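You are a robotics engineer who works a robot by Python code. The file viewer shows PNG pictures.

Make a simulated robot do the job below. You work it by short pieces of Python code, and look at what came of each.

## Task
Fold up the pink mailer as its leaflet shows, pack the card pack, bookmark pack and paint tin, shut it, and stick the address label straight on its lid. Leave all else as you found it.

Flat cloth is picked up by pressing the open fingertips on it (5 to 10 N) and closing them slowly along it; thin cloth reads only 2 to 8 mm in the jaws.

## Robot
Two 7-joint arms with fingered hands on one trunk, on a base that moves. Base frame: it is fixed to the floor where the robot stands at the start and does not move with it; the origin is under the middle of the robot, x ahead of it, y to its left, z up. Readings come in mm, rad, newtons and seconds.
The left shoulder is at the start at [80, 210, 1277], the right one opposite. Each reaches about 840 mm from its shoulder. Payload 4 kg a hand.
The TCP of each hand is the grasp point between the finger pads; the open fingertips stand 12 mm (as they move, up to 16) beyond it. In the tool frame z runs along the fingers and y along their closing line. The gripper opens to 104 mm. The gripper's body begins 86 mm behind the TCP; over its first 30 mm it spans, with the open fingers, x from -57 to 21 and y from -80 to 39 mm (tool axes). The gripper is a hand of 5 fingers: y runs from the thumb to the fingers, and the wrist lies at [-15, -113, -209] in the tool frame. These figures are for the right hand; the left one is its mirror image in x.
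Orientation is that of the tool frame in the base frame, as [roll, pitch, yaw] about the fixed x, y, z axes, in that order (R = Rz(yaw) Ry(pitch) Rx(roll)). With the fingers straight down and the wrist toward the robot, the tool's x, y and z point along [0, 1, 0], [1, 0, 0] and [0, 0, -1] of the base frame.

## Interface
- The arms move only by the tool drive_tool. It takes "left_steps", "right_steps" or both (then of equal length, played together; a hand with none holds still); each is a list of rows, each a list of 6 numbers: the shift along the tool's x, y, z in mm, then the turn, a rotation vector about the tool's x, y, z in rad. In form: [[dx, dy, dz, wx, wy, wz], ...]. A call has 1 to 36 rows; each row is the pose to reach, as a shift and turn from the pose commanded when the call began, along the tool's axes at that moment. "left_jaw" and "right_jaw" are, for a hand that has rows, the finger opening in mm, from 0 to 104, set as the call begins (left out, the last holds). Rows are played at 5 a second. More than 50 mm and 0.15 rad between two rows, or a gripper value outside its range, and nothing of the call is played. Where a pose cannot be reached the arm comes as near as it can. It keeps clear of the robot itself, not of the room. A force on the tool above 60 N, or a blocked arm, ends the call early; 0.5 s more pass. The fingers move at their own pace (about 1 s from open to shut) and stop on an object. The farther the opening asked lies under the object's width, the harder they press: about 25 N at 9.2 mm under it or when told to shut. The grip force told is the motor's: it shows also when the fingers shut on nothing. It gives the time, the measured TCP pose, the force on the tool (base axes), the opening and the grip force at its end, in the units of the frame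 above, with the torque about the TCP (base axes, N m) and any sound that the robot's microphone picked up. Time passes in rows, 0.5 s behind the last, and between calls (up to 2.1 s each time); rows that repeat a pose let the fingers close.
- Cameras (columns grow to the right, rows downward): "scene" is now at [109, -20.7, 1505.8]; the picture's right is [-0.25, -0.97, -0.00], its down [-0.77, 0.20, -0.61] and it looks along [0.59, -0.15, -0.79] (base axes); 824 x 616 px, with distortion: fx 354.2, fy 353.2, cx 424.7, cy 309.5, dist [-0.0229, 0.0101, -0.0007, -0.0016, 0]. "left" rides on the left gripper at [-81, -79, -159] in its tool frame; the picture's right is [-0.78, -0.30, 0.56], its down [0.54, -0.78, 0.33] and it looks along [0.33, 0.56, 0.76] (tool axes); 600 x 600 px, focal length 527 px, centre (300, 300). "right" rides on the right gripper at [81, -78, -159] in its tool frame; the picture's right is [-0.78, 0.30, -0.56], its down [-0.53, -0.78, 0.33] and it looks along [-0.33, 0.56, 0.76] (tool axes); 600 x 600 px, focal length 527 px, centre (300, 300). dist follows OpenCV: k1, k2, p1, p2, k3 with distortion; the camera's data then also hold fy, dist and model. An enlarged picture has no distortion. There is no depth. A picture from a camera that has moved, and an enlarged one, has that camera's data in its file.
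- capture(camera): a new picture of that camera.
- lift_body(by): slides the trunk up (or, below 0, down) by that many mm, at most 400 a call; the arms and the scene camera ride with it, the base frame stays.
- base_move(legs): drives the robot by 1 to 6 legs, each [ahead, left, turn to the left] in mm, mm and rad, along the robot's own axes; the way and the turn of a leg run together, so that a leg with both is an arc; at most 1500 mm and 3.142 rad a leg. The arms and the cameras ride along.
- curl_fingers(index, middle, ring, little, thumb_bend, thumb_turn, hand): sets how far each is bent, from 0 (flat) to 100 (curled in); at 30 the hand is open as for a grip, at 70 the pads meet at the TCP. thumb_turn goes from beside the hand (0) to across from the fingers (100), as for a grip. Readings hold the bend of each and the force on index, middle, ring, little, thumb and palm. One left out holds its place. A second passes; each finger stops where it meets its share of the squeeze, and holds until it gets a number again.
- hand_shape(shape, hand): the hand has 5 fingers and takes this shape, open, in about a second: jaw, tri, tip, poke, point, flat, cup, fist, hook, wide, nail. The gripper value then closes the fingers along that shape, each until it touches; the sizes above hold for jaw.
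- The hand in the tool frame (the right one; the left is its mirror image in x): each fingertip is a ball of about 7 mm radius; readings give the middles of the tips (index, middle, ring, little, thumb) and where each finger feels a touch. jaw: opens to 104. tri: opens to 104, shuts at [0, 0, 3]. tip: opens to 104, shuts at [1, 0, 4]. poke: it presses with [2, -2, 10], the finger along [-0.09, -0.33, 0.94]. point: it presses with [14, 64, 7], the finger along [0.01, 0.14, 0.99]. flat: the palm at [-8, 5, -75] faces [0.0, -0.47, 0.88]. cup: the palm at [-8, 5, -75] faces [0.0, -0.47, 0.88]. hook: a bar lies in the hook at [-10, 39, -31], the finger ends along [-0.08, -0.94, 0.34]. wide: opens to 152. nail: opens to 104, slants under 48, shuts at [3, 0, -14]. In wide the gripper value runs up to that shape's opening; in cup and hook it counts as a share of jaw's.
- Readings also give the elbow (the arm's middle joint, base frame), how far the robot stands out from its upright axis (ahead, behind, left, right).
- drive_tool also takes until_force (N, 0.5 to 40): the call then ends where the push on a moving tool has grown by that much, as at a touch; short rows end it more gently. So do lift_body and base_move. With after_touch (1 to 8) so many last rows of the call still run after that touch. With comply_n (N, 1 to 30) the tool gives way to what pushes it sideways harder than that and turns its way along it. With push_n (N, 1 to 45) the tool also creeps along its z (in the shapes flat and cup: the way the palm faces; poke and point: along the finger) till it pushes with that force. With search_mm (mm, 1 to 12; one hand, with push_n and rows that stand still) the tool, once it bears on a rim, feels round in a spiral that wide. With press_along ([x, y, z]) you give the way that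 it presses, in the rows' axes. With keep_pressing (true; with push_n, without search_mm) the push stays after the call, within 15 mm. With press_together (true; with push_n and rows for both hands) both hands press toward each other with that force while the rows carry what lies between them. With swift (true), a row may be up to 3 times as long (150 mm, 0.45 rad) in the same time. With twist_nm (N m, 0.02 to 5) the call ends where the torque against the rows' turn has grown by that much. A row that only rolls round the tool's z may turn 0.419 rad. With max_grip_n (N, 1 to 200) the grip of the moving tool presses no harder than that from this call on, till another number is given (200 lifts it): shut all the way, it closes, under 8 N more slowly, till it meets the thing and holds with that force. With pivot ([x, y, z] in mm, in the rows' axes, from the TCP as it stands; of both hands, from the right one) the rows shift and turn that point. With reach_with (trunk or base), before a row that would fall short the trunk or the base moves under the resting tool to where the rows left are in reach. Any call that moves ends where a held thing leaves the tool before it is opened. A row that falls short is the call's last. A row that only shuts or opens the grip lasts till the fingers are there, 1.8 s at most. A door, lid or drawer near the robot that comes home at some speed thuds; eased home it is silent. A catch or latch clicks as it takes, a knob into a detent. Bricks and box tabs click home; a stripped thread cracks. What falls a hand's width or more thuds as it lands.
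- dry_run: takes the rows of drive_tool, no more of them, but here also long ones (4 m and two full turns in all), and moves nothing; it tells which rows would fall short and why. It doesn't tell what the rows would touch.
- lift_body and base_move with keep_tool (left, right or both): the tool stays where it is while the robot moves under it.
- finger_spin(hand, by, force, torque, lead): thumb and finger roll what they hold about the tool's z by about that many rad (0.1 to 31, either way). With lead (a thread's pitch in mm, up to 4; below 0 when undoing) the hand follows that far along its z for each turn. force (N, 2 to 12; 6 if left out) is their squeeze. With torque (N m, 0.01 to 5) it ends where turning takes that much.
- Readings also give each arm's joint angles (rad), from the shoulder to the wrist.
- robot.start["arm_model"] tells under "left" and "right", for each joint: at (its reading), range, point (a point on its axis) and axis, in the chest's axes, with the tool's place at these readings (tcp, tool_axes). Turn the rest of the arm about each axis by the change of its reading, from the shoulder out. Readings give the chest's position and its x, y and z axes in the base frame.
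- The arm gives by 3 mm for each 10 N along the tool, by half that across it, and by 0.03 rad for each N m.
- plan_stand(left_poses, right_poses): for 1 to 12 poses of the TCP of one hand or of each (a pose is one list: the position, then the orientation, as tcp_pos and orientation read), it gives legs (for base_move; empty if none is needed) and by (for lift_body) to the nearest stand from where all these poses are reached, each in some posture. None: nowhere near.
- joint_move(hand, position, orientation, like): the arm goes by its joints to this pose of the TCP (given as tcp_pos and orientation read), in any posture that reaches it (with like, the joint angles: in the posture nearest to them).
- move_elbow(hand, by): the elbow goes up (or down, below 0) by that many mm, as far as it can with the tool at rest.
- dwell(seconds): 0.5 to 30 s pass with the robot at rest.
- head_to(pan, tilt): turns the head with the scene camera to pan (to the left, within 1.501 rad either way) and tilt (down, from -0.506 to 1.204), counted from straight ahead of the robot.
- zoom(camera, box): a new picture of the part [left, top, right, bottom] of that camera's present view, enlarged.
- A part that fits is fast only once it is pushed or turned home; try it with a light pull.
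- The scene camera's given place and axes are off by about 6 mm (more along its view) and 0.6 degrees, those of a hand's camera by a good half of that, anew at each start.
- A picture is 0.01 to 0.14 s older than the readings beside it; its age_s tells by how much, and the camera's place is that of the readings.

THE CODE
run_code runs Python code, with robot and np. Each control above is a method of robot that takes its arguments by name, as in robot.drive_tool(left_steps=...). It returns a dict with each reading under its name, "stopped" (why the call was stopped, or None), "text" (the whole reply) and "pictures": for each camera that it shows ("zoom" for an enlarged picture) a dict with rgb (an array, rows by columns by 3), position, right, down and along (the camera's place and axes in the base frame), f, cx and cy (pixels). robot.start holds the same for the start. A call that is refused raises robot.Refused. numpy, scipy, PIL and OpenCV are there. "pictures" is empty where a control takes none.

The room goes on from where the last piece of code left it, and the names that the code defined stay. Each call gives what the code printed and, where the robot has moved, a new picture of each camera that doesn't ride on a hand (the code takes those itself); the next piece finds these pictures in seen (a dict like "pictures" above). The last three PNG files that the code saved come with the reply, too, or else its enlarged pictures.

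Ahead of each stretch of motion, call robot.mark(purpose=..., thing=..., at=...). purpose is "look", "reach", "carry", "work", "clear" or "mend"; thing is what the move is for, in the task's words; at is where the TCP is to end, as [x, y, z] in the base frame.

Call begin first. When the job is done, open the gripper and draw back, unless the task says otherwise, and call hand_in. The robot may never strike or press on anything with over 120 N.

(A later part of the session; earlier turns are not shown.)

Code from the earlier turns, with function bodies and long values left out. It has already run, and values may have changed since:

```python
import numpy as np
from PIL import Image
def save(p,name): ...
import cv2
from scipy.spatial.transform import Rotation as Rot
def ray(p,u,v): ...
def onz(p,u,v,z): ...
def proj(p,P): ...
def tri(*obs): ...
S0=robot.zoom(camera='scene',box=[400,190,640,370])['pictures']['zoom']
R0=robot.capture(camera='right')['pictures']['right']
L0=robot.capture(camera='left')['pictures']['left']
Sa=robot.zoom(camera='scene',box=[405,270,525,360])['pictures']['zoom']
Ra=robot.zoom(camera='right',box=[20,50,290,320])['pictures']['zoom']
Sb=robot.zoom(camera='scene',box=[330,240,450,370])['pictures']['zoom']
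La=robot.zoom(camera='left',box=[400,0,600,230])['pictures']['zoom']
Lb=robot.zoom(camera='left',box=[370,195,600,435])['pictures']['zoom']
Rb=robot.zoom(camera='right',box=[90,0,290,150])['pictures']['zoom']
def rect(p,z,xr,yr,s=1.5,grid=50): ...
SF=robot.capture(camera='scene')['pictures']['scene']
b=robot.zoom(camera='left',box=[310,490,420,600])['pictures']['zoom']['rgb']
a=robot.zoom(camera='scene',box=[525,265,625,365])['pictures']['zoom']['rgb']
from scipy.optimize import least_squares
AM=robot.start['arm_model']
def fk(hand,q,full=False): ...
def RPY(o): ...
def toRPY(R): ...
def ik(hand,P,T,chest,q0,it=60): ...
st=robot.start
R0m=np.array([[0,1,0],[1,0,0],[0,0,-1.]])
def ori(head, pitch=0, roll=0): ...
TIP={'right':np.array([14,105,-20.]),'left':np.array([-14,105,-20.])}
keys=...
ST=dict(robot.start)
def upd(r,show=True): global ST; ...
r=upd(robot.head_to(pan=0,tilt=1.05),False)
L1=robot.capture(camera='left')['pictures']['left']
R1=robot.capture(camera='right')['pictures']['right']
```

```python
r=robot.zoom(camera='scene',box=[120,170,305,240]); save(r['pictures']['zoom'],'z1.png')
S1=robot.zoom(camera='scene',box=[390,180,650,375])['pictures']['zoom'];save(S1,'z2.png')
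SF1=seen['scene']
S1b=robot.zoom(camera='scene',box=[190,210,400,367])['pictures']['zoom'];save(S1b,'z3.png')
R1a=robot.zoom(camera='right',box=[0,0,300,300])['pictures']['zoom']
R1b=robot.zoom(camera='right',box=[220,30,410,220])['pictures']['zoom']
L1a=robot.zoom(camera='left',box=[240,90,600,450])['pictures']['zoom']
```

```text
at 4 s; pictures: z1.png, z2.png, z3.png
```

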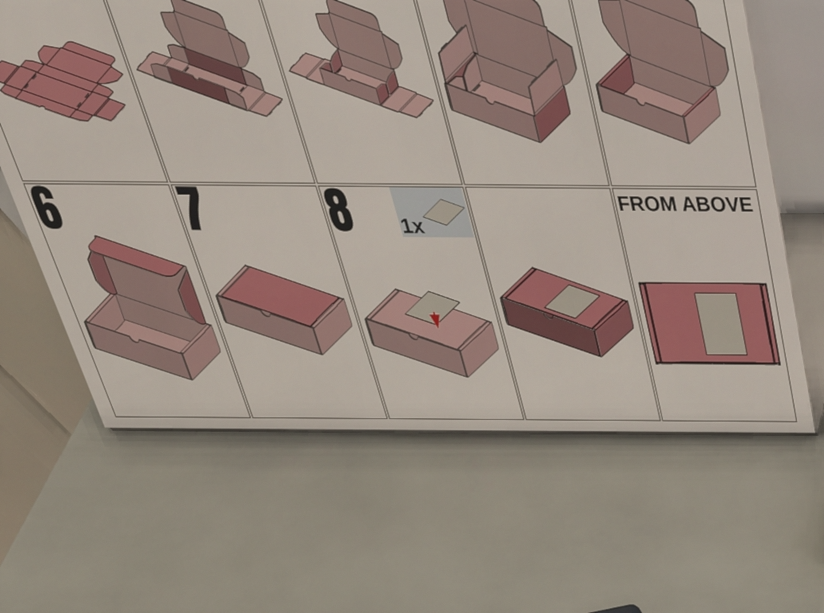

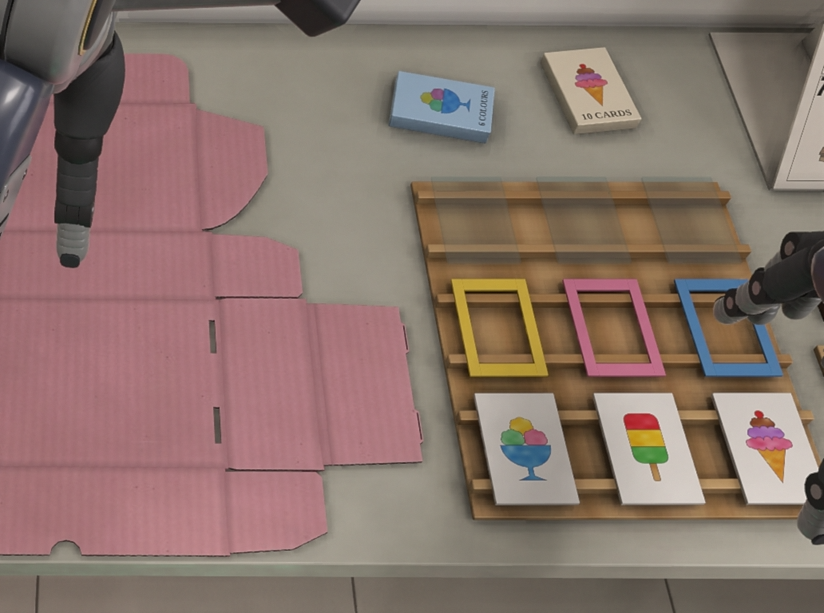

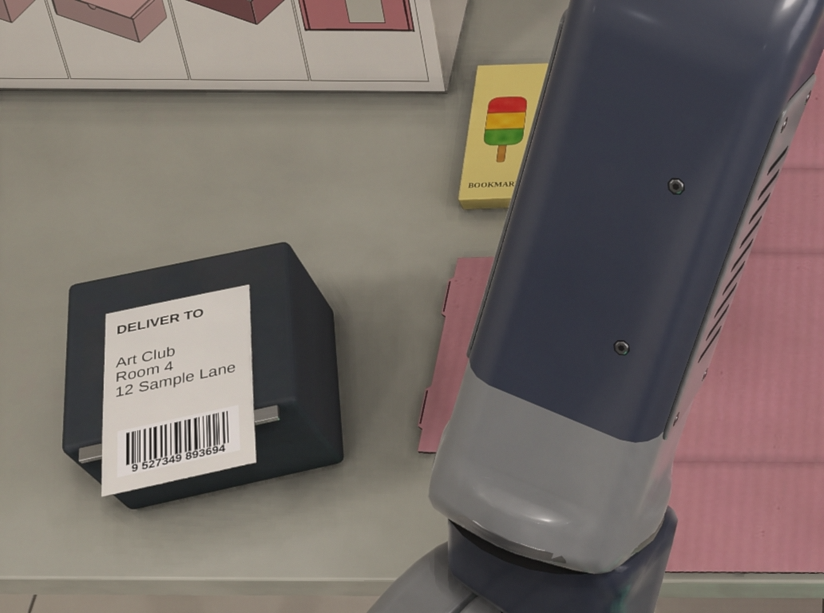

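```python
save(R1a,'z1.png');save(R1b,'z2.png');save(L1a,'z3.png')
```

```text
at 4 s; pictures: z1.png, z2.png, z3.png
```

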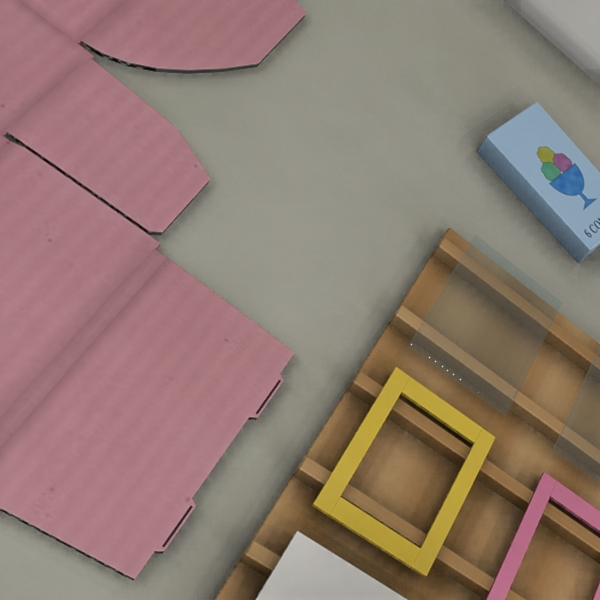

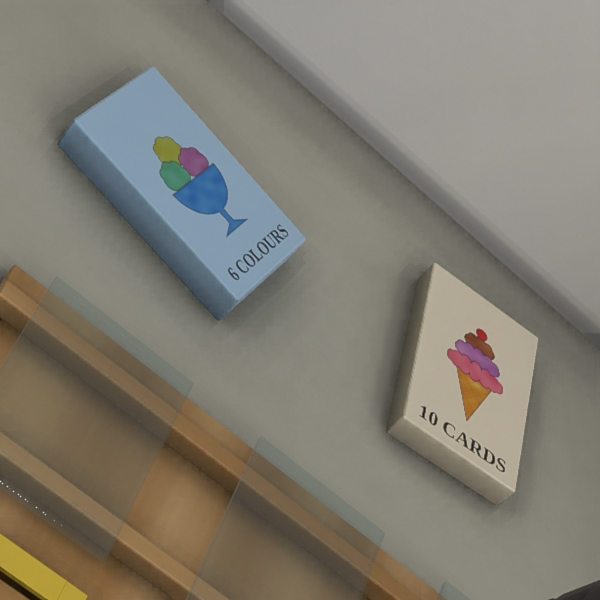

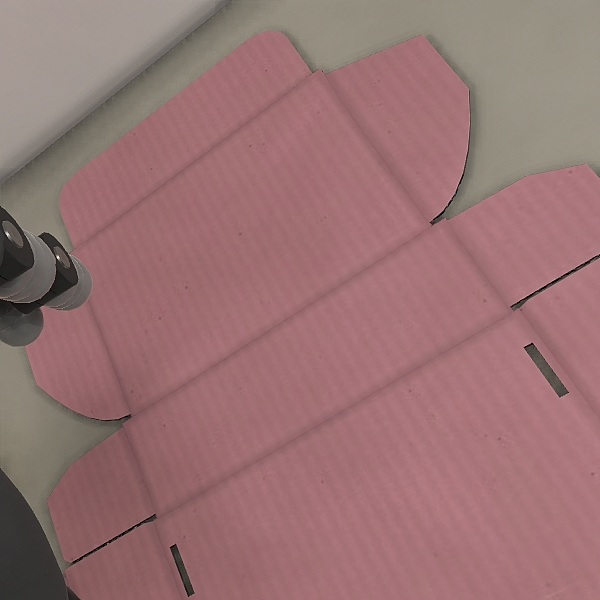

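```python
CAM={}
for p in (S0,Sa,Sb,SF): CAM[id(p)]=('scene',0)
for p in (S1,S1b,SF1): CAM[id(p)]=('scene',1)
for p in (R0,Ra,Rb): CAM[id(p)]=('right',0)
for p in (R1,R1a,R1b): CAM[id(p)]=('right',1)
for p in (L0,La,Lb): CAM[id(p)]=('left',0)
for p in (L1,L1a): CAM[id(p)]=('left',1)
OB={
'b_lfar':[(Sa,64,182),(La,496,441),(Rb,76,192),(S1b,457,258)],
'b_lnear':[(Sa,152,467),(Ra,30,227),(S1b,418,451)],
'b_slotLR':[(Sa,447,166),(Ra,464,281),(L1a,182,571)],
'b_slotLF':[(Sa,516,322),(Ra,396,400),(L1,380,514)],
'b_slotRR':[(S0,494,305),(L1a,546,370),(S1,212.5,336)],
'b_slotRF':[(R0,369,346),(S1,217,425)],
'b_wingR':[(S0,440,127),(L1a,424,35),(S1,264,127),(R1a,305,12)],
'b_wingL':[(La,524,54),(Rb,460,170),(Sb,618,72),(L1a,36,383)],
'b_rfar':[(R1a,294,355),(S1,399,307),(S0,641,252)],
'b_rnear':[(R1a,135,578),(S1,422,462)],
'b_vR':[(S0,437,221),(L1a,430,223),(S1,203,230),(R1a,80,43)],
'b_cRR':[(L1a,512,307),(S1,215,297),(R1a,6,135),(S0,479,274)],
'b_cLR':[(L1a,156,517),(Rb,447,454),(Sa,408,101)],
'b_earR':[(L1a,585,164),(R1a,210,181),(S1,299,250)],
'b_cLF':[(Sa,540,405),(Ra,352,457)],
'yf1':[(S1,452,280),(R1a,397,367),(S0,675,217)],'yf2':[(S1,526,279),(R1a,495,437),(S0,735,207)],'yf3':[(S1,548,375),(R1a,424,572)],
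'tin1':[(S1,398,71),(R1b,154,67),(S0,534,60)],'tin2':[(S1,495,87),(R1b,306,240),(S0,621,61)],'tin3':[(S1,490,133),(R1b,237,300),(S0,637,97)],'tin4':[(S1,391,116),(R1b,75,120),(S0,547,96)],
'tin3b':[(S1,486,142),(R1b,220,319)],
'card1':[(S1,546,52),(R1b,435,263),(S0,645,27)],'card2':[(S1,605,48),(R1b,538,340),(S0,691,15)],'card3':[(S1,641,120),(R1b,514,492),(S0,751,65)],'card4':[(S1,578,124),(R1b,405,413),(S0,704,78)],
'card4b':[(S1,575,134),(R1b,388,431)],
'bm1':[(La,539,272),(Rb,250,196),(Sb,579,189)],'bm2':[(La,418,364),(Rb,129,103),(Sb,501,205),(S1b,459,200)],'bm3':[(La,356,117),(Rb,369,25),(Sb,524,58)],'bm4':[(La,252,201),(Sb,448,73),(S1b,477,65)],
'bm1b':[(La,543,290),(Rb,246,214)],
'lab1':[(Lb,331,125),(Sb,389,310),(S1b,248,285)],'lab2':[(Lb,154,301),(Sb,246,372),(S1b,106,313)],'lab3':[(Lb,428,573),(Sb,347,553),(S1b,101,496)],'lab4':[(Sb,498,482),(S1b,256,462)],
}
def corr(p,c,odo=None):
    M=np.array([p['right'],p['down'],p['along']],float).T
    U,_,Vt=np.linalg.svd(M); M=U@Vt
    pos=np.array(p['position'])+M@c[:3]; M=M@Rot.from_rotvec(np.radians(c[3:6])).as_matrix()
    if odo is not None:
        Rz=Rot.from_euler('z',odo[2],degrees=True).as_matrix(); pos=Rz@pos+[odo[0],odo[1],0]; M=Rz@M
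    q=dict(p); q.update(position=pos,right=M[:,0],down=M[:,1],along=M[:,2]); return q
names=list(OB); cams=['scene','left','right']
def unpack(x): return {c:x[6*i:6*i+6] for i,c in enumerate(cams)},x[18:21],x[21],x[22:].reshape(-1,3)
def res(x):
    C,odo,zb,P=unpack(x); out=[]; cache={}
    for n,Pn in zip(names,P):
        for p,u,v in OB[n]:
            c,s=CAM[id(p)]
            if id(p) not in cache: cache[id(p)]=corr(p,C[c],odo if s==0 else None)
            out+=list((proj(cache[id(p)],Pn)-[u,v])/1.2)
        if n.startswith('b_'): out.append((Pn[2]-zb)/0.4)
    out+=list(C['scene']/[3.5,3.5,6,.45,.45,.45])+list(C['left']/[2.2,2.2,3.5,.27,.27,.27])+list(C['right']/[2.2,2.2,3.5,.27,.27,.27])+list(odo/[2,2,.15])
    return np.array(out)
x0=np.r_[np.zeros(21),782,np.concatenate([onz(*OB[n][0],790) for n in names])]
sol=least_squares(res,x0,loss='soft_l1'); CC,odo,zb,P=unpack(sol.x)
np.set_printoptions(precision=2); print(CC,odo,zb,np.sqrt(np.mean(sol.fun**2))); np.set_printoptions(precision=1)
PT=dict(zip(names,P))
for n in names: print(n,PT[n])
```

```text
{'scene': array([ 9.3 , -1.65,  8.54,  0.35,  0.34, -0.26]), 'left': array([-0.85,  2.03, -0.54, -0.1 ,  0.16, -0.6 ]), 'right': array([ 1.64, -0.53,  1.08,  0.04, -0.17,  0.29])} [ 0.46  0.52 -0.05] 784.5564987339824 0.6726550902918095
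b_lfar [ 698.1 -157.6  784.6]
b_lnear [ 562.1 -157.4  784.5]
b_slotLR [ 668.9 -304.3  784.6]
b_slotLF [ 590.9 -304.4  784.5]
b_slotRR [ 669.6 -523.1  784.5]
b_slotRF [ 590.7 -522.8  784.6]
b_wingR [ 888.9 -576.8  784.6]
b_wingL [ 835.7 -250.8  784.5]
b_rfar [ 695.7 -670.3  784.7]
b_rnear [ 561.  -669.3  784.6]
b_vR [ 773.4 -519.2  784.6]
b_cRR [ 705.6 -526.9  784.5]
b_cLR [ 705.7 -300.5  784.6]
b_earR [ 753.6 -595.9  784.5]
b_cLF [ 553.9 -300.2  784.6]
yf1 [ 715.  -711.   797.4]
yf2 [ 714.2 -768.1  798.3]
yf3 [ 621.9 -765.2  805.8]
tin1 [ 949.2 -700.7  793.5]
tin2 [ 928.1 -782.8  793.9]
tin3 [ 874.4 -769.3  793.7]
tin4 [ 896.6 -687.6  792.3]
tin3b [ 874.7 -769.5  781.7]
card1 [ 973.9 -836.7  792.6]
card2 [ 981.7 -893.8  791.7]
card3 [ 893.1 -905.   791.7]
card4 [ 885.7 -847.8  793.4]
card4b [ 882.9 -847.9  783.9]
bm1 [ 740.6 -200.3  792.5]
bm2 [ 737.9 -153.7  793. ]
bm3 [ 854.7 -194.7  792.6]
bm4 [ 851.5 -146.9  793.4]
bm1b [ 741.8 -200.8  782.4]
lab1 [627.1 -73.9 857.8]
lab2 [607.6  -0.7 857.1]
lab3 [497.5 -31.1 857.1]
lab4 [ 518.4 -103.9  855.4]
at 4 s; pictures: none, as the robot has not moved
```

```python
def cap(c): return corr(robot.capture(camera=c)['pictures'][c],CC[c])
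def zm(c,box): return corr(robot.zoom(camera=c,box=[int(b) for b in box])['pictures']['zoom'],CC[c])
robot.mark(purpose='reach',thing='pink mailer',at=[456,-761,1038])
r=upd(robot.curl_fingers(index=0,middle=100,ring=100,little=100,thumb_bend=60,thumb_turn=20,hand='right'))
print(r['right_fingertips'],r['right_bend'])
a=zm('scene',[620,210,800,370]);save(a,'z1.png');b=cap('right');save(b,'z2.png')
```

```text
t 5.8 stopped: None
left [582.3, -423.5, 1075.6] [-3.139, 0.0, 1.571] F [0.1, 0.0, 0.0] gap 103.7 ff [0.1, 0.0, 0.0, 0.0, 0.0, 0.0]
right [455.9, -758.5, 1038.6] [-3.139, -0.003, 1.571] F [-0.2, 0.4, 0.2] gap 85.1 ff [0.0, 0.0, 0.0, 0.1, 0.0, 0.1]
  > left_mean force: [0.09, -0.1, 0.1]
  > right_mean force: [-0.25, 0.14, 0.03]
[[9.2, 72.9, -4.1], [-10.2, 5.3, -7.1], [-27.7, 5.8, -4.4], [-40.8, 8.5, -10.7], [38.2, -23.1, -1.0]] [19.0, 74.0, 72.0, 70.0, 60.0, 76.0]
at 6 s; pictures: scene, z1.png, z2.png
```

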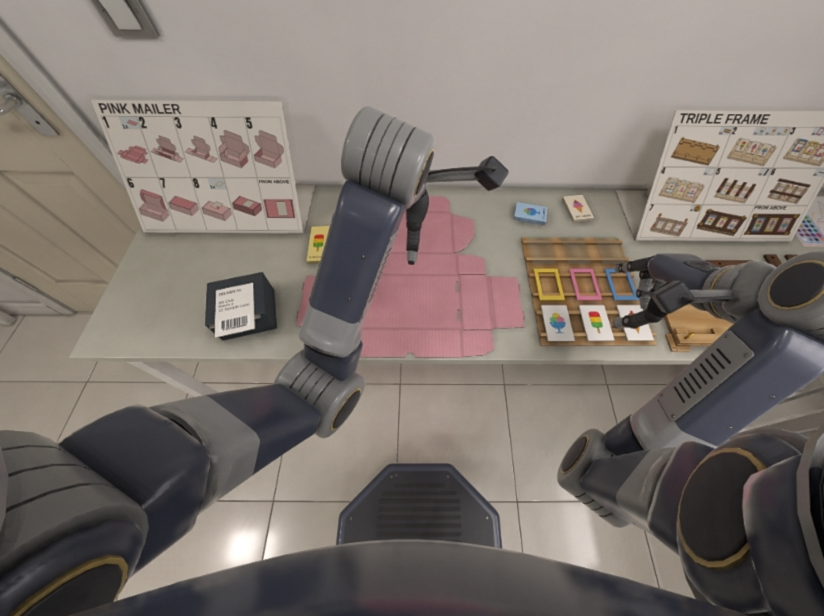

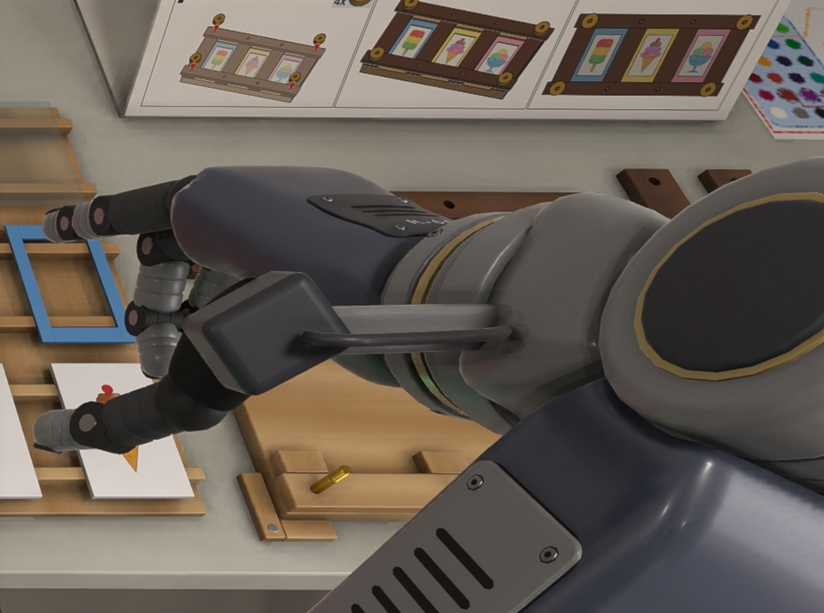

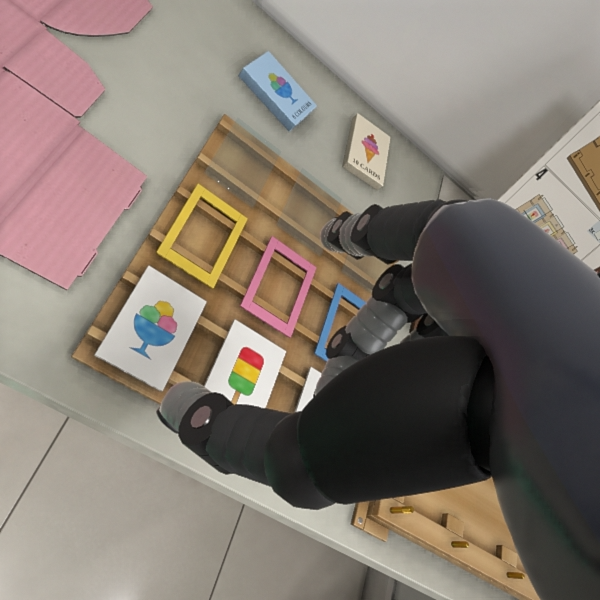

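```python
r=robot.capture(camera='right'); print({k:v for k,v in r.items() if k!='pictures'})
r=upd(robot.dwell(seconds=0.5))
print(r['right_fingertips'],r['right_bend'])
a=zm('scene',[600,210,780,370]);save(a,'z1.png');b=cap('right');save(b,'z2.png')
```

```text
{'stopped': None, 'text': 'taken', 'taken': ''}
t 6.3 stopped: None
left [582.3, -423.5, 1075.7] [-3.139, 0.0, 1.571] F [-0.5, -0.6, 0.0] gap 103.7 ff [0.0, 0.1, 0.0, 0.0, 0.0, 0.1]
right [455.9, -758.5, 1038.6] [-3.139, -0.003, 1.571] F [0.3, -0.9, 0.0] gap 98.4 ff [0.1, 0.0, 0.1, 0.0, 0.0, 0.0]
  > left_mean force: [0.61, -0.26, -0.02]
  > right_mean force: [0.19, 0.06, -0.33]
[[11.5, 85.3, -12.4], [-9.7, -11.3, -22.4], [-24.2, -12.7, -18.0], [-35.1, -10.4, -18.5], [50.8, -21.8, -7.5]] [11.0, 82.0, 80.0, 77.0, 60.0, 65.0]
at 6 s; pictures: scene, z1.png, z2.png
```

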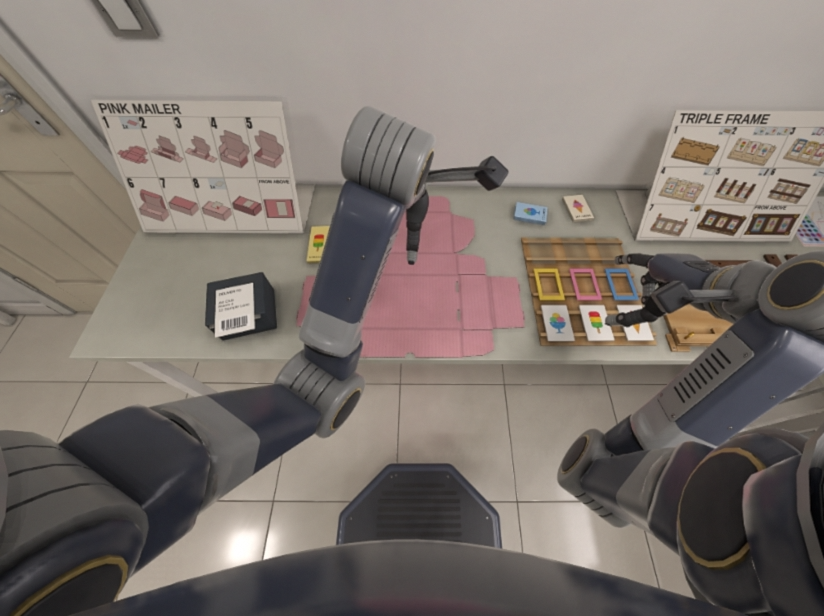

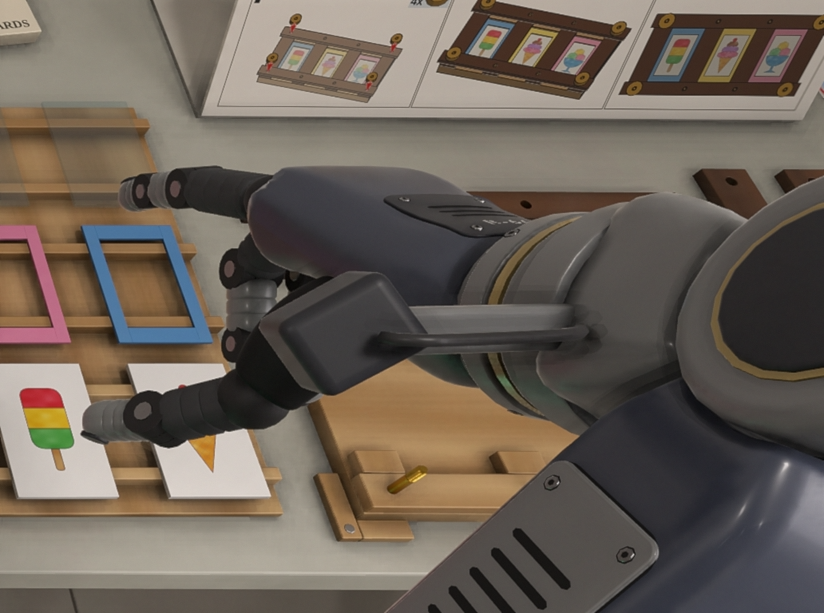

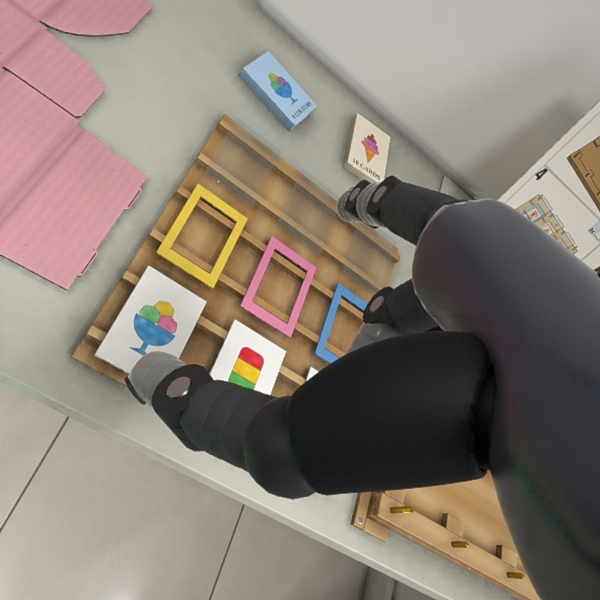

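```python
r=upd(robot.hand_shape(shape='point',hand='left'))
for h in ('left','right'): print(r[h+'_fingertips'],r[h+'_bend'])
a=zm('scene',[330,130,530,310]);save(a,'z1.png');b=cap('left');save(b,'z2.png');a=zm('scene',[580,210,760,370]);save(a,'z3.png')
```

```text
t 7.9 stopped: None
left [582.1, -423.5, 1075.7] [-3.139, 0.0, 1.571] F [0.9, -0.9, -0.8] gap 0.0 ff [0.1, 0.0, 0.0, 0.0, 0.0, 0.0]
right [455.9, -758.5, 1038.6] [-3.139, -0.003, 1.571] F [0.7, -0.4, -0.1] gap 114.5 ff [0.0, 0.0, 0.0, 0.0, 0.1, 0.1]
[[-13.2, 61.8, 1.5], [10.1, -8.4, -51.7], [25.2, -9.7, -57.5], [36.8, -10.2, -61.9], [-17.7, 33.5, -27.8]] [27.0, 97.0, 97.0, 97.0, 96.0, 58.0]
[[11.7, 96.6, -25.1], [-10.0, -12.7, -52.2], [-23.1, -20.3, -50.0], [-31.8, -19.5, -34.9], [83.2, -10.1, -35.2]] [0.0, 97.0, 93.0, 85.0, 39.0, 31.0]
at 8 s; pictures: scene, z1.png, z2.png, z3.png
```

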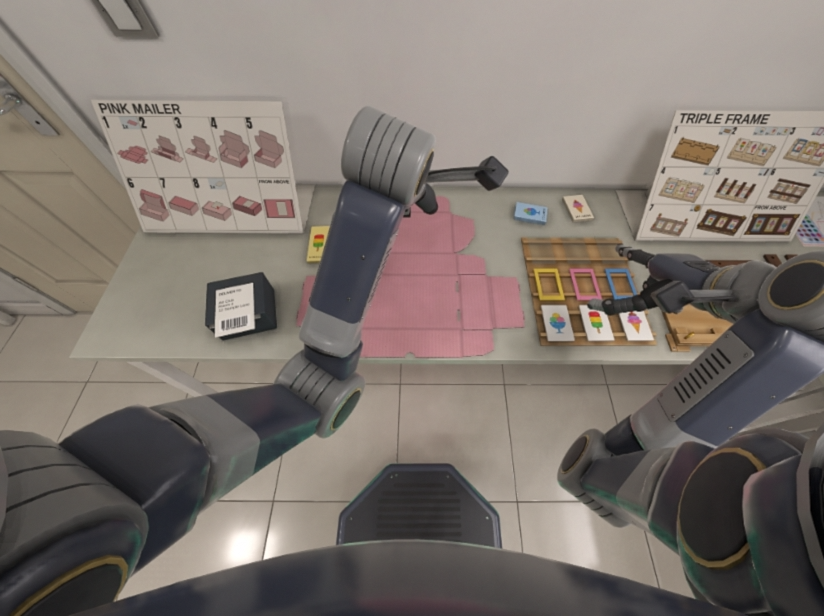

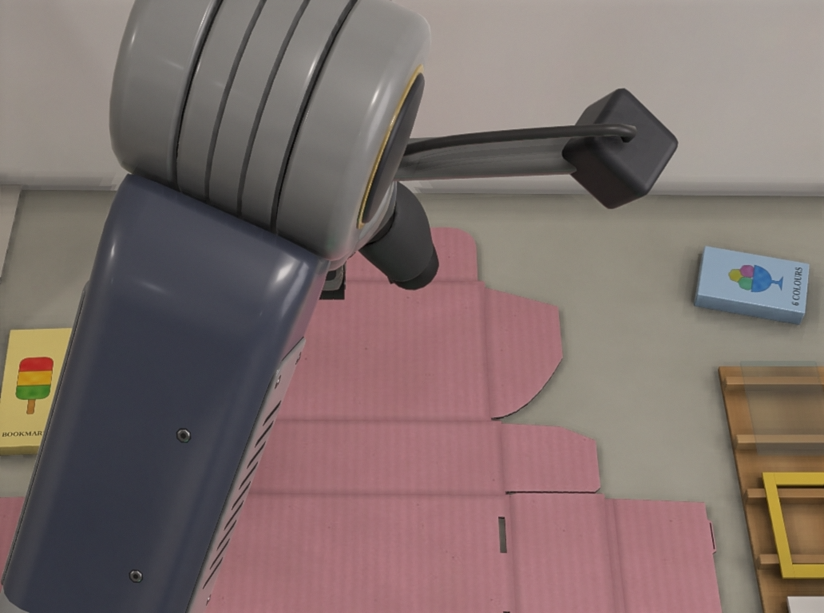

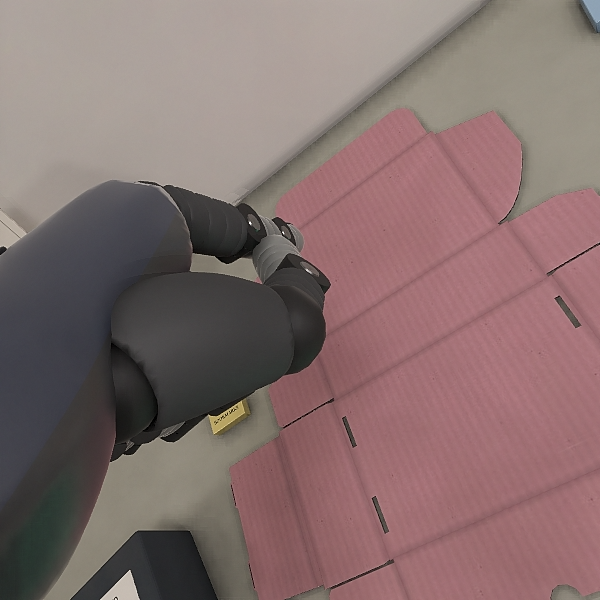

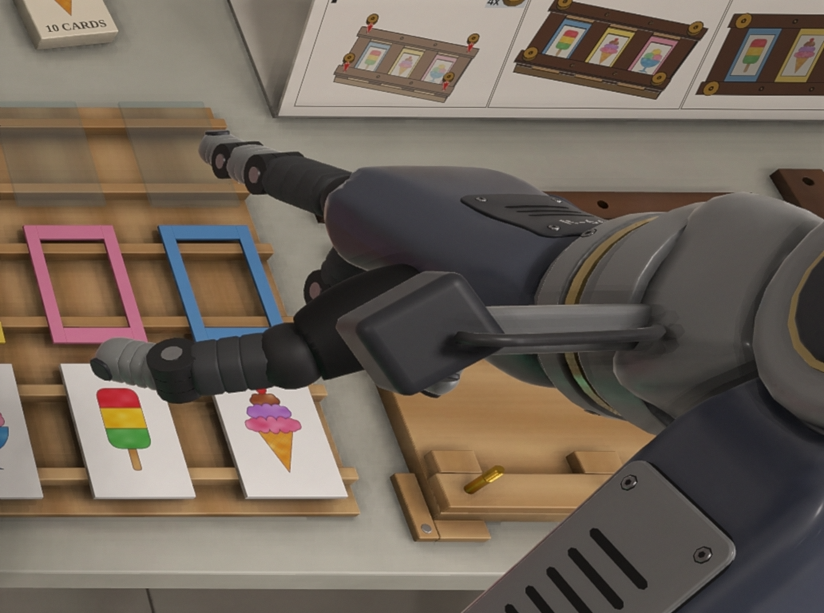

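```python
r=upd(robot.hand_shape(shape='point',hand='right'),False)
r=upd(robot.curl_fingers(index=0,hand='left'),False)
r=upd(robot.curl_fingers(index=0,hand='right'),False)
for h in ('left','right'): print(r[h+'_fingertips'],r[h+'_bend'])
Rac=corr(Ra,CC['right'],odo); L1ac=corr(L1a,CC['left']); S1c=corr(S1,CC['scene'])
Image.fromarray(rect(Rac,784.5,(480,790),(-340,-140),3.5,10 if 0 else 20)).save('z1.png')
Image.fromarray(rect(L1ac,784.5,(690,990),(-620,-300),3.5,20)).save('z2.png')
Image.fromarray(rect(S1c,784.5,(470,800),(-720,-380),3.2,20)).save('z3.png')
```

```text
[[-11.4, 98.7, -25.8], [10.5, -7.2, -57.5], [25.0, -9.9, -63.1], [36.0, -10.2, -66.1], [-17.4, 31.5, -26.3]] [0.0, 100.0, 100.0, 100.0, 98.0, 87.0]
[[10.1, 78.7, -6.6], [-9.9, -7.3, -57.3], [-25.0, -9.3, -63.5], [-35.9, -9.4, -66.9], [18.6, 31.0, -27.5]] [16.0, 100.0, 100.0, 100.0, 99.0, 87.0]
at 13 s; pictures: scene, z1.png, z2.png, z3.png
```

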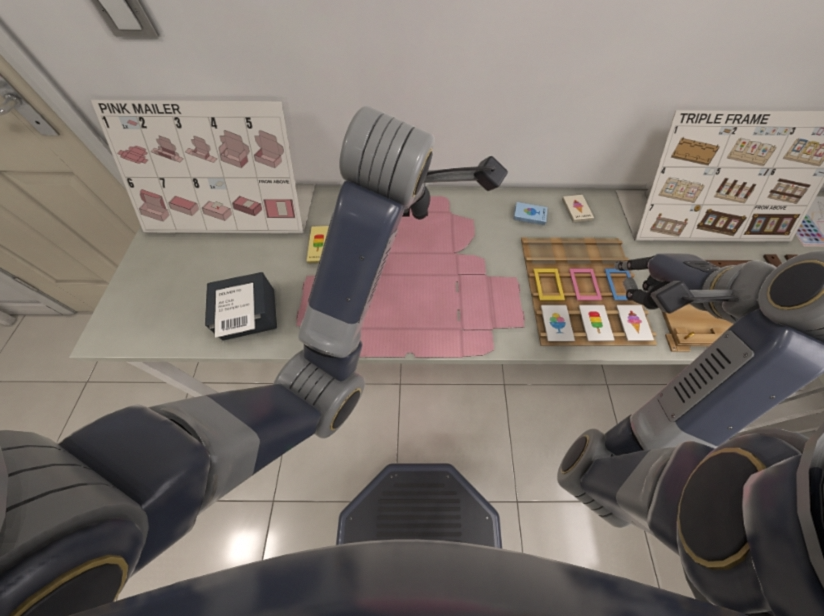

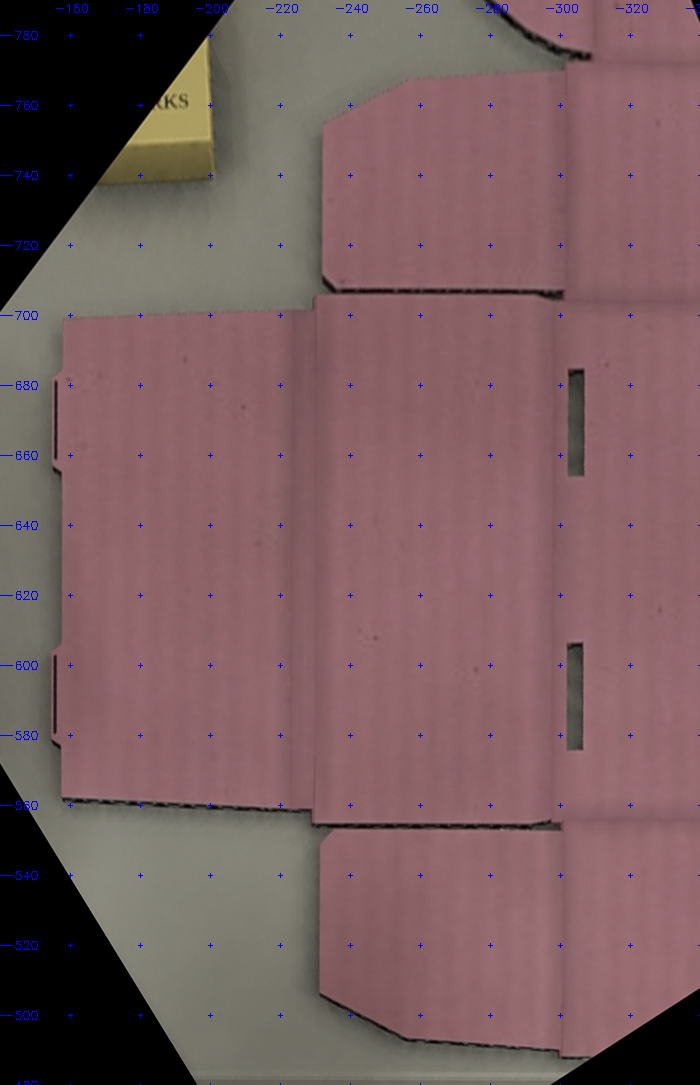

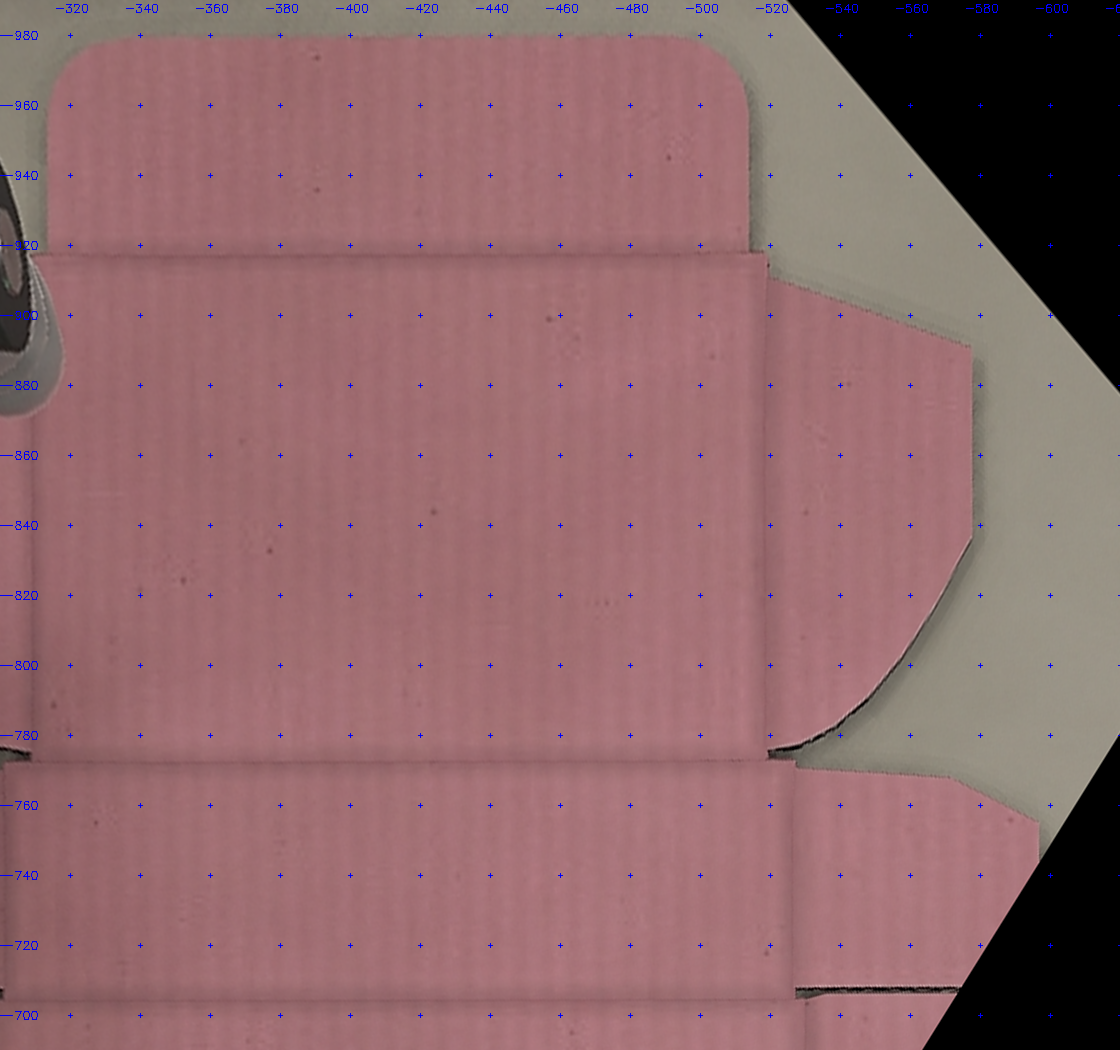

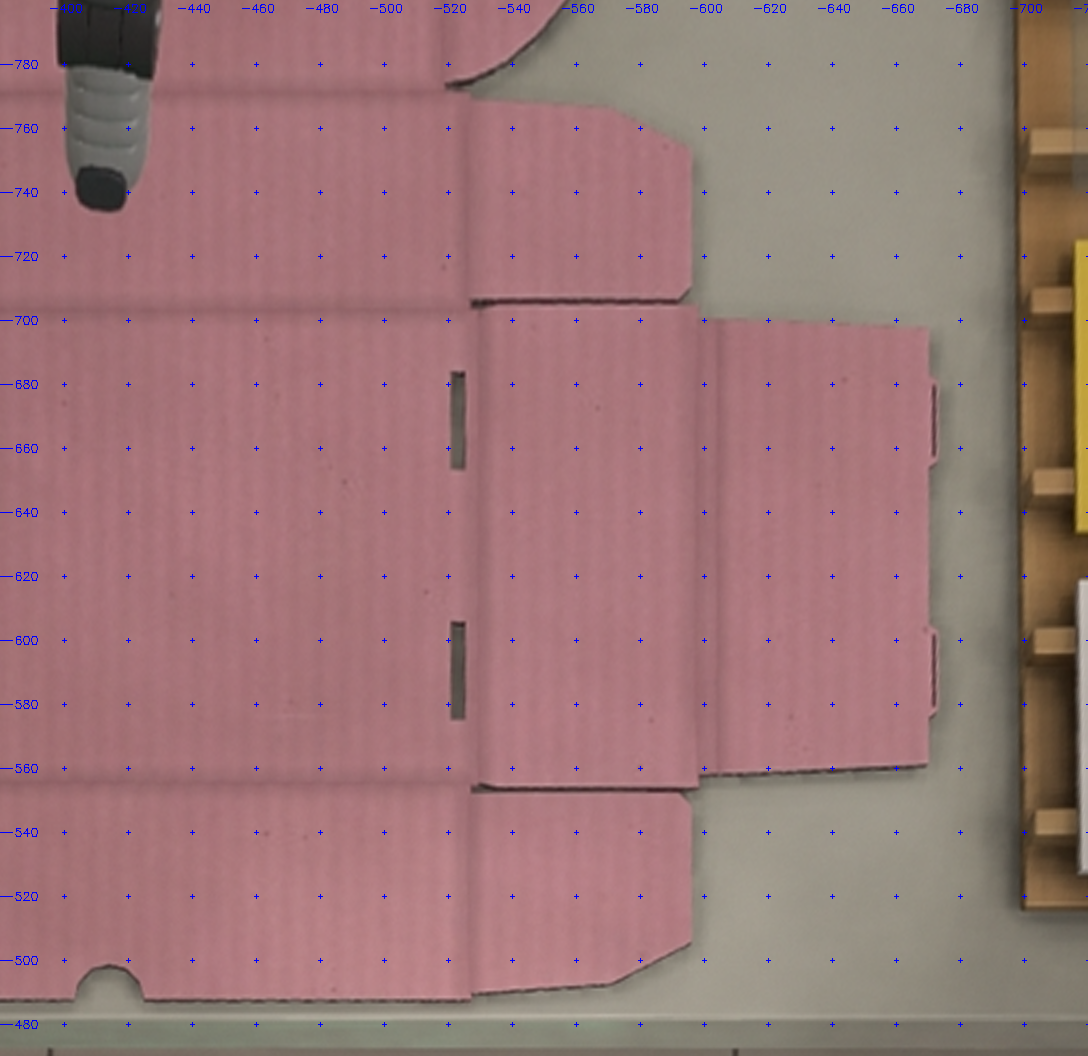

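```python
from scipy.interpolate import PchipInterpolator
from scipy.spatial.transform import Slerp, RotationSpline
ZT=782.5; ZB=784.5
def Tr(x=0,y=0,z=0): M=np.eye(4); M[:3,3]=x,y,z; return M
def Rt(ax,a): M=np.eye(4); M[:3,:3]=Rot.from_euler(ax,a,degrees=True).as_matrix(); return M
# each panel: local x runs away from its crease, local y along it, z = inner face normal
POLY={'floor':[(-74,-116),(74,-116),(74,116),(-74,116)],
'wall':[(0,-113),(68,-113),(68,113),(0,113)],
'ear':[(0,3.5),(66,3.5),(70,7),(70,50),(44,63),(0,66)],
'out':[(0,-75),(68,-76),(68,76),(0,75)],'spine':[(0,-71.5),(7,-71.5),(7,71.5),(0,71.5)],
'inn':[(0,-71),(65.5,-68.5),(65.5,-53),(68.5,-51),(68.5,-27),(65.5,-25),(65.5,25),(68.5,27),(68.5,51),(65.5,53),(65.5,68.5),(0,71)],
'lid':[(0,-105),(145,-105),(145,105),(0,105)],
'wing':[(0,3),(10,5),(20,10),(30,19),(42,35),(59.5,64),(59.5,119),(0,139)],
'flap':[(0,-100.5),(45,-100.5),(57,-95),(62.5,-83),(62.5,83),(57,95),(45,100.5),(0,100.5)]}
BX=dict(x=630,y=-413.8,z=ZB,yaw=0,tilt=0,front=0,back=0,lid=0,flap=0,wingL=0,wingR=0,eFL=0,eFR=0,eBL=0,eBR=0,outL=0,outR=0,spL=0,spR=0,inL=0,inR=0)
def frames(B):
    F0=Tr(481,0,ZB)@Rt('y',-B['tilt'])@Tr(B['x']-481,B['y'],B['z']-ZB)@Rt('z',B['yaw']); F={'floor':(F0,'floor',1)}
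    def ch(M,x,y,rz,a): return M@Tr(x,y)@Rt('z',rz)@Rt('y',-a)
    fr=ch(F0,-74,0,180,B['front']); bk=ch(F0,74,0,0,B['back']); ld=ch(bk,68,0,0,B['lid'])
    F.update(front=(fr,'wall',1),back=(bk,'wall',1),lid=(ld,'lid',1),flap=(ch(ld,145,0,0,B['flap']),'flap',1))
    for s,sg in (('L',1),('R',-1)):
        F['eB'+s]=(ch(bk,0,112.5*sg,90*sg,B['eB'+s]),'ear',-sg)
        F['eF'+s]=(ch(fr,0,-112.5*sg,-90*sg,B['eF'+s]),'ear',sg)
        F['wing'+s]=(ch(ld,0,104.5*sg,90*sg,B['wing'+s]),'wing',-sg)
        o=ch(F0,0,116*sg,90*sg,B['out'+s]); sp=ch(o,68,0,0,B['sp'+s]); i=ch(sp,7,0,0,B['in'+s])
        F['out'+s]=(o,'out',1); F['sp'+s]=(sp,'spine',1); F['in'+s]=(i,'inn',1)
    return F
def pp(B,name,u,v,w=0):
    M,_,sg=frames(B)[name]; return (M@[u,v*sg,w,1])[:3]
def outline(B):
    return {n:np.array([(M@[u,v*sg,0,1])[:3] for u,v in POLY[k]]) for n,(M,k,sg) in frames(B).items()}
def draw(p,B,hands=(),col=(0,255,0),skip=()):
    im=p['rgb'].copy()
    for n,P in outline(B).items():
        if n in skip: continue
        if ((P-p['position'])@p['along']).min()<20: continue
        cv2.polylines(im,[np.round((proj(p,P)-0.5)*8).astype(np.int32)],True,col,1,cv2.LINE_AA,3)
    for S in hands:
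        for c,r_ in zip(S[0],S[1]):
            d=(c-p['position'])@p['along']
            if d>40: cv2.circle(im,tuple(np.round(proj(p,c)).astype(int)),int(p['f']*r_/d),(255,255,0),1)
    return im
CAPS={'long':[('tip',(11.7,98,-25.5),(11.5,90,-30),7),('index',(11.5,86,-32),(8,18,-67),8.5),
 ('mid',(-10,20,-66),(-10,8,-24),9),('mid',(-10,8,-24),(-10,-14,-36),8),('ring',(-28,18,-68),(-27,4,-27),9),('lit',(-46,12,-74),(-42,2,-36),9),
 ('thumb',(15,-38,-95),(20,-22,-52),15),('thumb',(20,-22,-52),(20,8,-22),10),('thumb',(20,8,-22),(18,32,-27),8.5)]}
BODY=[('palm',(4,12,-76),(0,-45,-122),18),('palm',(-18,14,-76),(-15,-45,-122),18),('palm',(-40,8,-80),(-32,-45,-122),18),
 ('wrist',(-15,-62,-141),(-15,-85,-172),38),('wrist',(-15,-113,-209),(-15,-113,-209),55),('cam',(86,-86,-171),(86,-86,-171),28),('cam',(80,-90,-178),(15,-85,-172),10)]
def spheres(hand,P,T,caps=None):
    C=[];Rr=[];N=[]
    for n,a,b,r_ in (CAPS['long'] if caps is None else caps)+BODY:
        a=np.array(a,float);b=np.array(b,float); k=max(1,int(np.linalg.norm(b-a)/(0.8*r_))+1)
        for t in np.linspace(0,1,k): C.append(a+(b-a)*t);Rr.append(r_);N.append(n)
    C=np.array(C)
    if hand=='left': C[:,0]*=-1
    return C@T.T+P,np.array(Rr),N
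def pdist(Q,poly):
    A=np.array(poly,float);Bq=np.roll(A,-1,0);E=Bq-A; D=Q[:,None,:2]-A
    t=np.clip((D*E).sum(-1)/(E*E).sum(-1),0,1); d=np.linalg.norm(D-t[...,None]*E,axis=-1).min(1)
    cr=((A[:,1]>Q[:,None,1])!=(Bq[:,1]>Q[:,None,1]))&(Q[:,None,0]<A[:,0]+(Q[:,None,1]-A[:,1])*E[:,0]/np.where(E[:,1]==0,1e-9,E[:,1]))
    d=np.where(cr.sum(1)%2==1,0,d); return np.hypot(d,Q[:,2]+0.8)-0.8
OBST={'table':((481,-1700,765),(1020,330,ZT)),'tray':((514,-980,ZT),(835,-697,808)),'printer':((520,-125,ZT),(660,25,860)),'wallz':((1015,-2000,0),(1100,1000,2000))}
def clear(S,B,lim=6,ign=()):
    C,Rr,N=S; out={}
    def add(d,n):
        for i in np.where(d<lim)[0]:
            k=(N[i],n)
            if k not in ign: out[k]=min(out.get(k,1e9),round(float(d[i]),1))
    if B is not None:
        for n,(M,k,sg) in frames(B).items():
            Q=(C-M[:3,3])@M[:3,:3]; Q[:,1]*=sg; add(pdist(Q,POLY[k])-Rr,n)
    for n,(lo,hi) in OBST.items(): add(np.linalg.norm(np.maximum(0,np.maximum(np.array(lo)-C,C-np.array(hi))),axis=1)-Rr,n)
    return out
def hh(S1_,S2_):
    D=np.linalg.norm(S1_[0][:,None]-S2_[0],axis=-1)-S1_[1][:,None]-S2_[1]; i,j=np.unravel_index(D.argmin(),D.shape); return round(float(D.min())),S1_[2][i],S2_[2][j]
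TIP={'right':np.array([11.5,98.5,-25.7]),'left':np.array([-11.5,98.5,-25.7])}
def fp(hand,tip,head,inc,roll=0):
    T=ori(head,inc-28,roll); return np.array(tip,float)-T@TIP[hand],T
def meas(hand): return np.array(ST[hand+'_tcp_pos'],float),RPY(ST[hand+'_orientation'])
def tipnow(hand,i=0): P,T=meas(hand); return P+T@np.array(ST[hand+'_fingertips'][i])
CMD={h:meas(h) for h in ('left','right')}
def path(hand,wps,step=40,rot=0.125,n=None,pt=None,start=None):
    # smooth path through waypoints (poses), interpolating the point pt of the tool
    pt=TIP[hand] if pt is None else np.array(pt,float); W=[start or CMD[hand]]+list(wps)
    X=np.array([P+T@pt for P,T in W]); Rs=Rot.from_matrix(np.array([T for P,T in W]))
    d=[max(np.linalg.norm(X[i+1]-X[i])/step,np.linalg.norm(W[i+1][0]-W[i][0])/max(step,40),(Rs[i+1]*Rs[i].inv()).magnitude()/rot,0.05) for i in range(len(W)-1)]
    s=np.r_[0,np.cumsum(d)]; f=PchipInterpolator(s,X); sl=Slerp(s,Rs); m=n or int(np.ceil(s[-1]-1e-6))
    while True:
        ts=np.linspace(0,s[-1],m+1); TT=sl(np.clip(ts,0,s[-1])).as_matrix(); PP=f(ts)-TT@pt
        if np.linalg.norm(np.diff(PP,axis=0),axis=1).max()<49 and max((Rot.from_matrix(TT[1:])*Rot.from_matrix(TT[:-1]).inv()).magnitude())<0.148: break
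        m+=1
    return list(zip(PP[1:],TT[1:]))
def rows(hand,poses):
    P0,T0=CMD[hand]; return [[float(v) for v in np.r_[T0.T@(P-P0),Rot.from_matrix(T0.T@T).as_rotvec()]] for P,T in poses]
def pad(a,n): return list(a)+[a[-1]]*(n-len(a))
def args(L,R_):
    n=max(len(L or []),len(R_ or [])); a={}
    if L: a['left_steps']=rows('left',pad(L,n))
    if R_: a['right_steps']=rows('right',pad(R_,n))
    return a
def dry(L=None,R_=None): print(robot.dry_run(**args(L,R_))['text'])
def go(L=None,R_=None,show=True,**kw):
    r=upd(robot.drive_tool(**args(L,R_),**kw),show)
    for h,p in (('left',L),('right',R_)):
        if p:
            err=np.linalg.norm(meas(h)[0]-p[-1][0])
            CMD[h]=meas(h) if (r['stopped'] or err>6 or 'push_n' in kw) else p[-1]
            if show: print(' ',h,'tip',tipnow(h),'err %.1f'%err,'q',np.round(ST[h+'_joint angles'],2).tolist())
    return r
def check(hand,poses,B,lim=6,ign=(),caps=None,other=None):
    out={};o=(1e9,)
    for i,(P,T) in enumerate(poses):
        S=spheres(hand,P,T,caps)
        for k,v in clear(S,B[i] if isinstance(B,list) else B,lim,ign).items():
            if v<out.get(k,(1e9,))[0]: out[k]=(v,i)
        if other is not None:
            oo=other[min(i,len(other)-1)] if isinstance(other,list) else other
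            o=min(o,hh(S,spheres('left' if hand=='right' else 'right',*oo))+(i,))
    print(hand,len(poses),'rows; near:',out,('other hand',o) if other is not None else '')
p=zm('scene',[300,100,830,420])
Image.fromarray(draw(p,BX,[spheres(h,*meas(h)) for h in ('left','right')])).save('z1.png')
B1=dict(BX,x=517)
for a in (100,115,125):
    print(a,clear(spheres('left',*fp('left',(530,-420,791.5),-10,42)),dict(B1,back=a),25))
```

```text
Traceback (most recent call last):
  File "code18", line 120, in <module>
    p=zm('scene',[300,100,830,420])
  File "code14", line 3, in zm
    def zm(c,box): return corr(robot.zoom(camera=c,box=[int(b) for b in box])['pictures']['zoom'],CC[c])
                               ~~~~~~~~~~^^^^^^^^^^^^^^^^^^^^^^^^^^^^^^^^^^^^
Refused: 830 is not a number from 0 to 824
at 13 s; pictures: none, as the robot has not moved
```

```python
p=zm('scene',[290,80,820,420])
Image.fromarray(draw(p,BX,[spheres(h,*meas(h)) for h in ('left','right')])).save('z1.png')
B1=dict(BX,x=517)
for a in (100,115,125):
    print(a,clear(spheres('left',*fp('left',(530,-420,791.5),-10,42)),dict(B1,back=a),25))
Lp=path('left',[fp('left',(575,-414,850),-10,42),fp('left',(566,-414,803),-10,42)])
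check('left',Lp,BX,10,other=CMD['right']); dry(Lp)
```

```text
100 {('tip', 'floor'): -0.1, ('index', 'floor'): 7.6, ('mid', 'floor'): 18.2, ('ring', 'floor'): 22.1, ('thumb', 'floor'): 15.4, ('mid', 'front'): 18.5, ('ring', 'front'): 22.3, ('thumb', 'front'): 15.3, ('tip', 'table'): 1.9, ('index', 'table'): 9.6, ('thumb', 'table'): 22.0}
115 {('tip', 'floor'): -0.1, ('index', 'floor'): 7.6, ('mid', 'floor'): 18.2, ('ring', 'floor'): 22.1, ('thumb', 'floor'): 15.4, ('mid', 'front'): 18.5, ('ring', 'front'): 22.3, ('thumb', 'front'): 15.3, ('tip', 'table'): 1.9, ('index', 'table'): 9.6, ('thumb', 'table'): 22.0}
125 {('tip', 'floor'): -0.1, ('index', 'floor'): 7.6, ('mid', 'floor'): 18.2, ('ring', 'floor'): 22.1, ('thumb', 'floor'): 15.4, ('mid', 'front'): 18.5, ('ring', 'front'): 22.3, ('thumb', 'front'): 15.3, ('wrist', 'lid'): 24.4, ('wrist', 'flap'): 2.5, ('tip', 'table'): 1.9, ('index', 'table'): 9.6, ('thumb', 'table'): 22.0}
left 9 rows; near: {} ('other hand', (150, 'cam', 'cam', 1))
every row is in reach
left fingertips at the last pose, as now bent (base frame): [[565.0, -415.0, 804.0], [476.0, -377.0, 859.0], [477.0, -362.0, 866.0], [480.0, -351.0, 870.0], [500.0, -409.0, 821.0]]
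at 13 s; pictures: scene, z1.png
```

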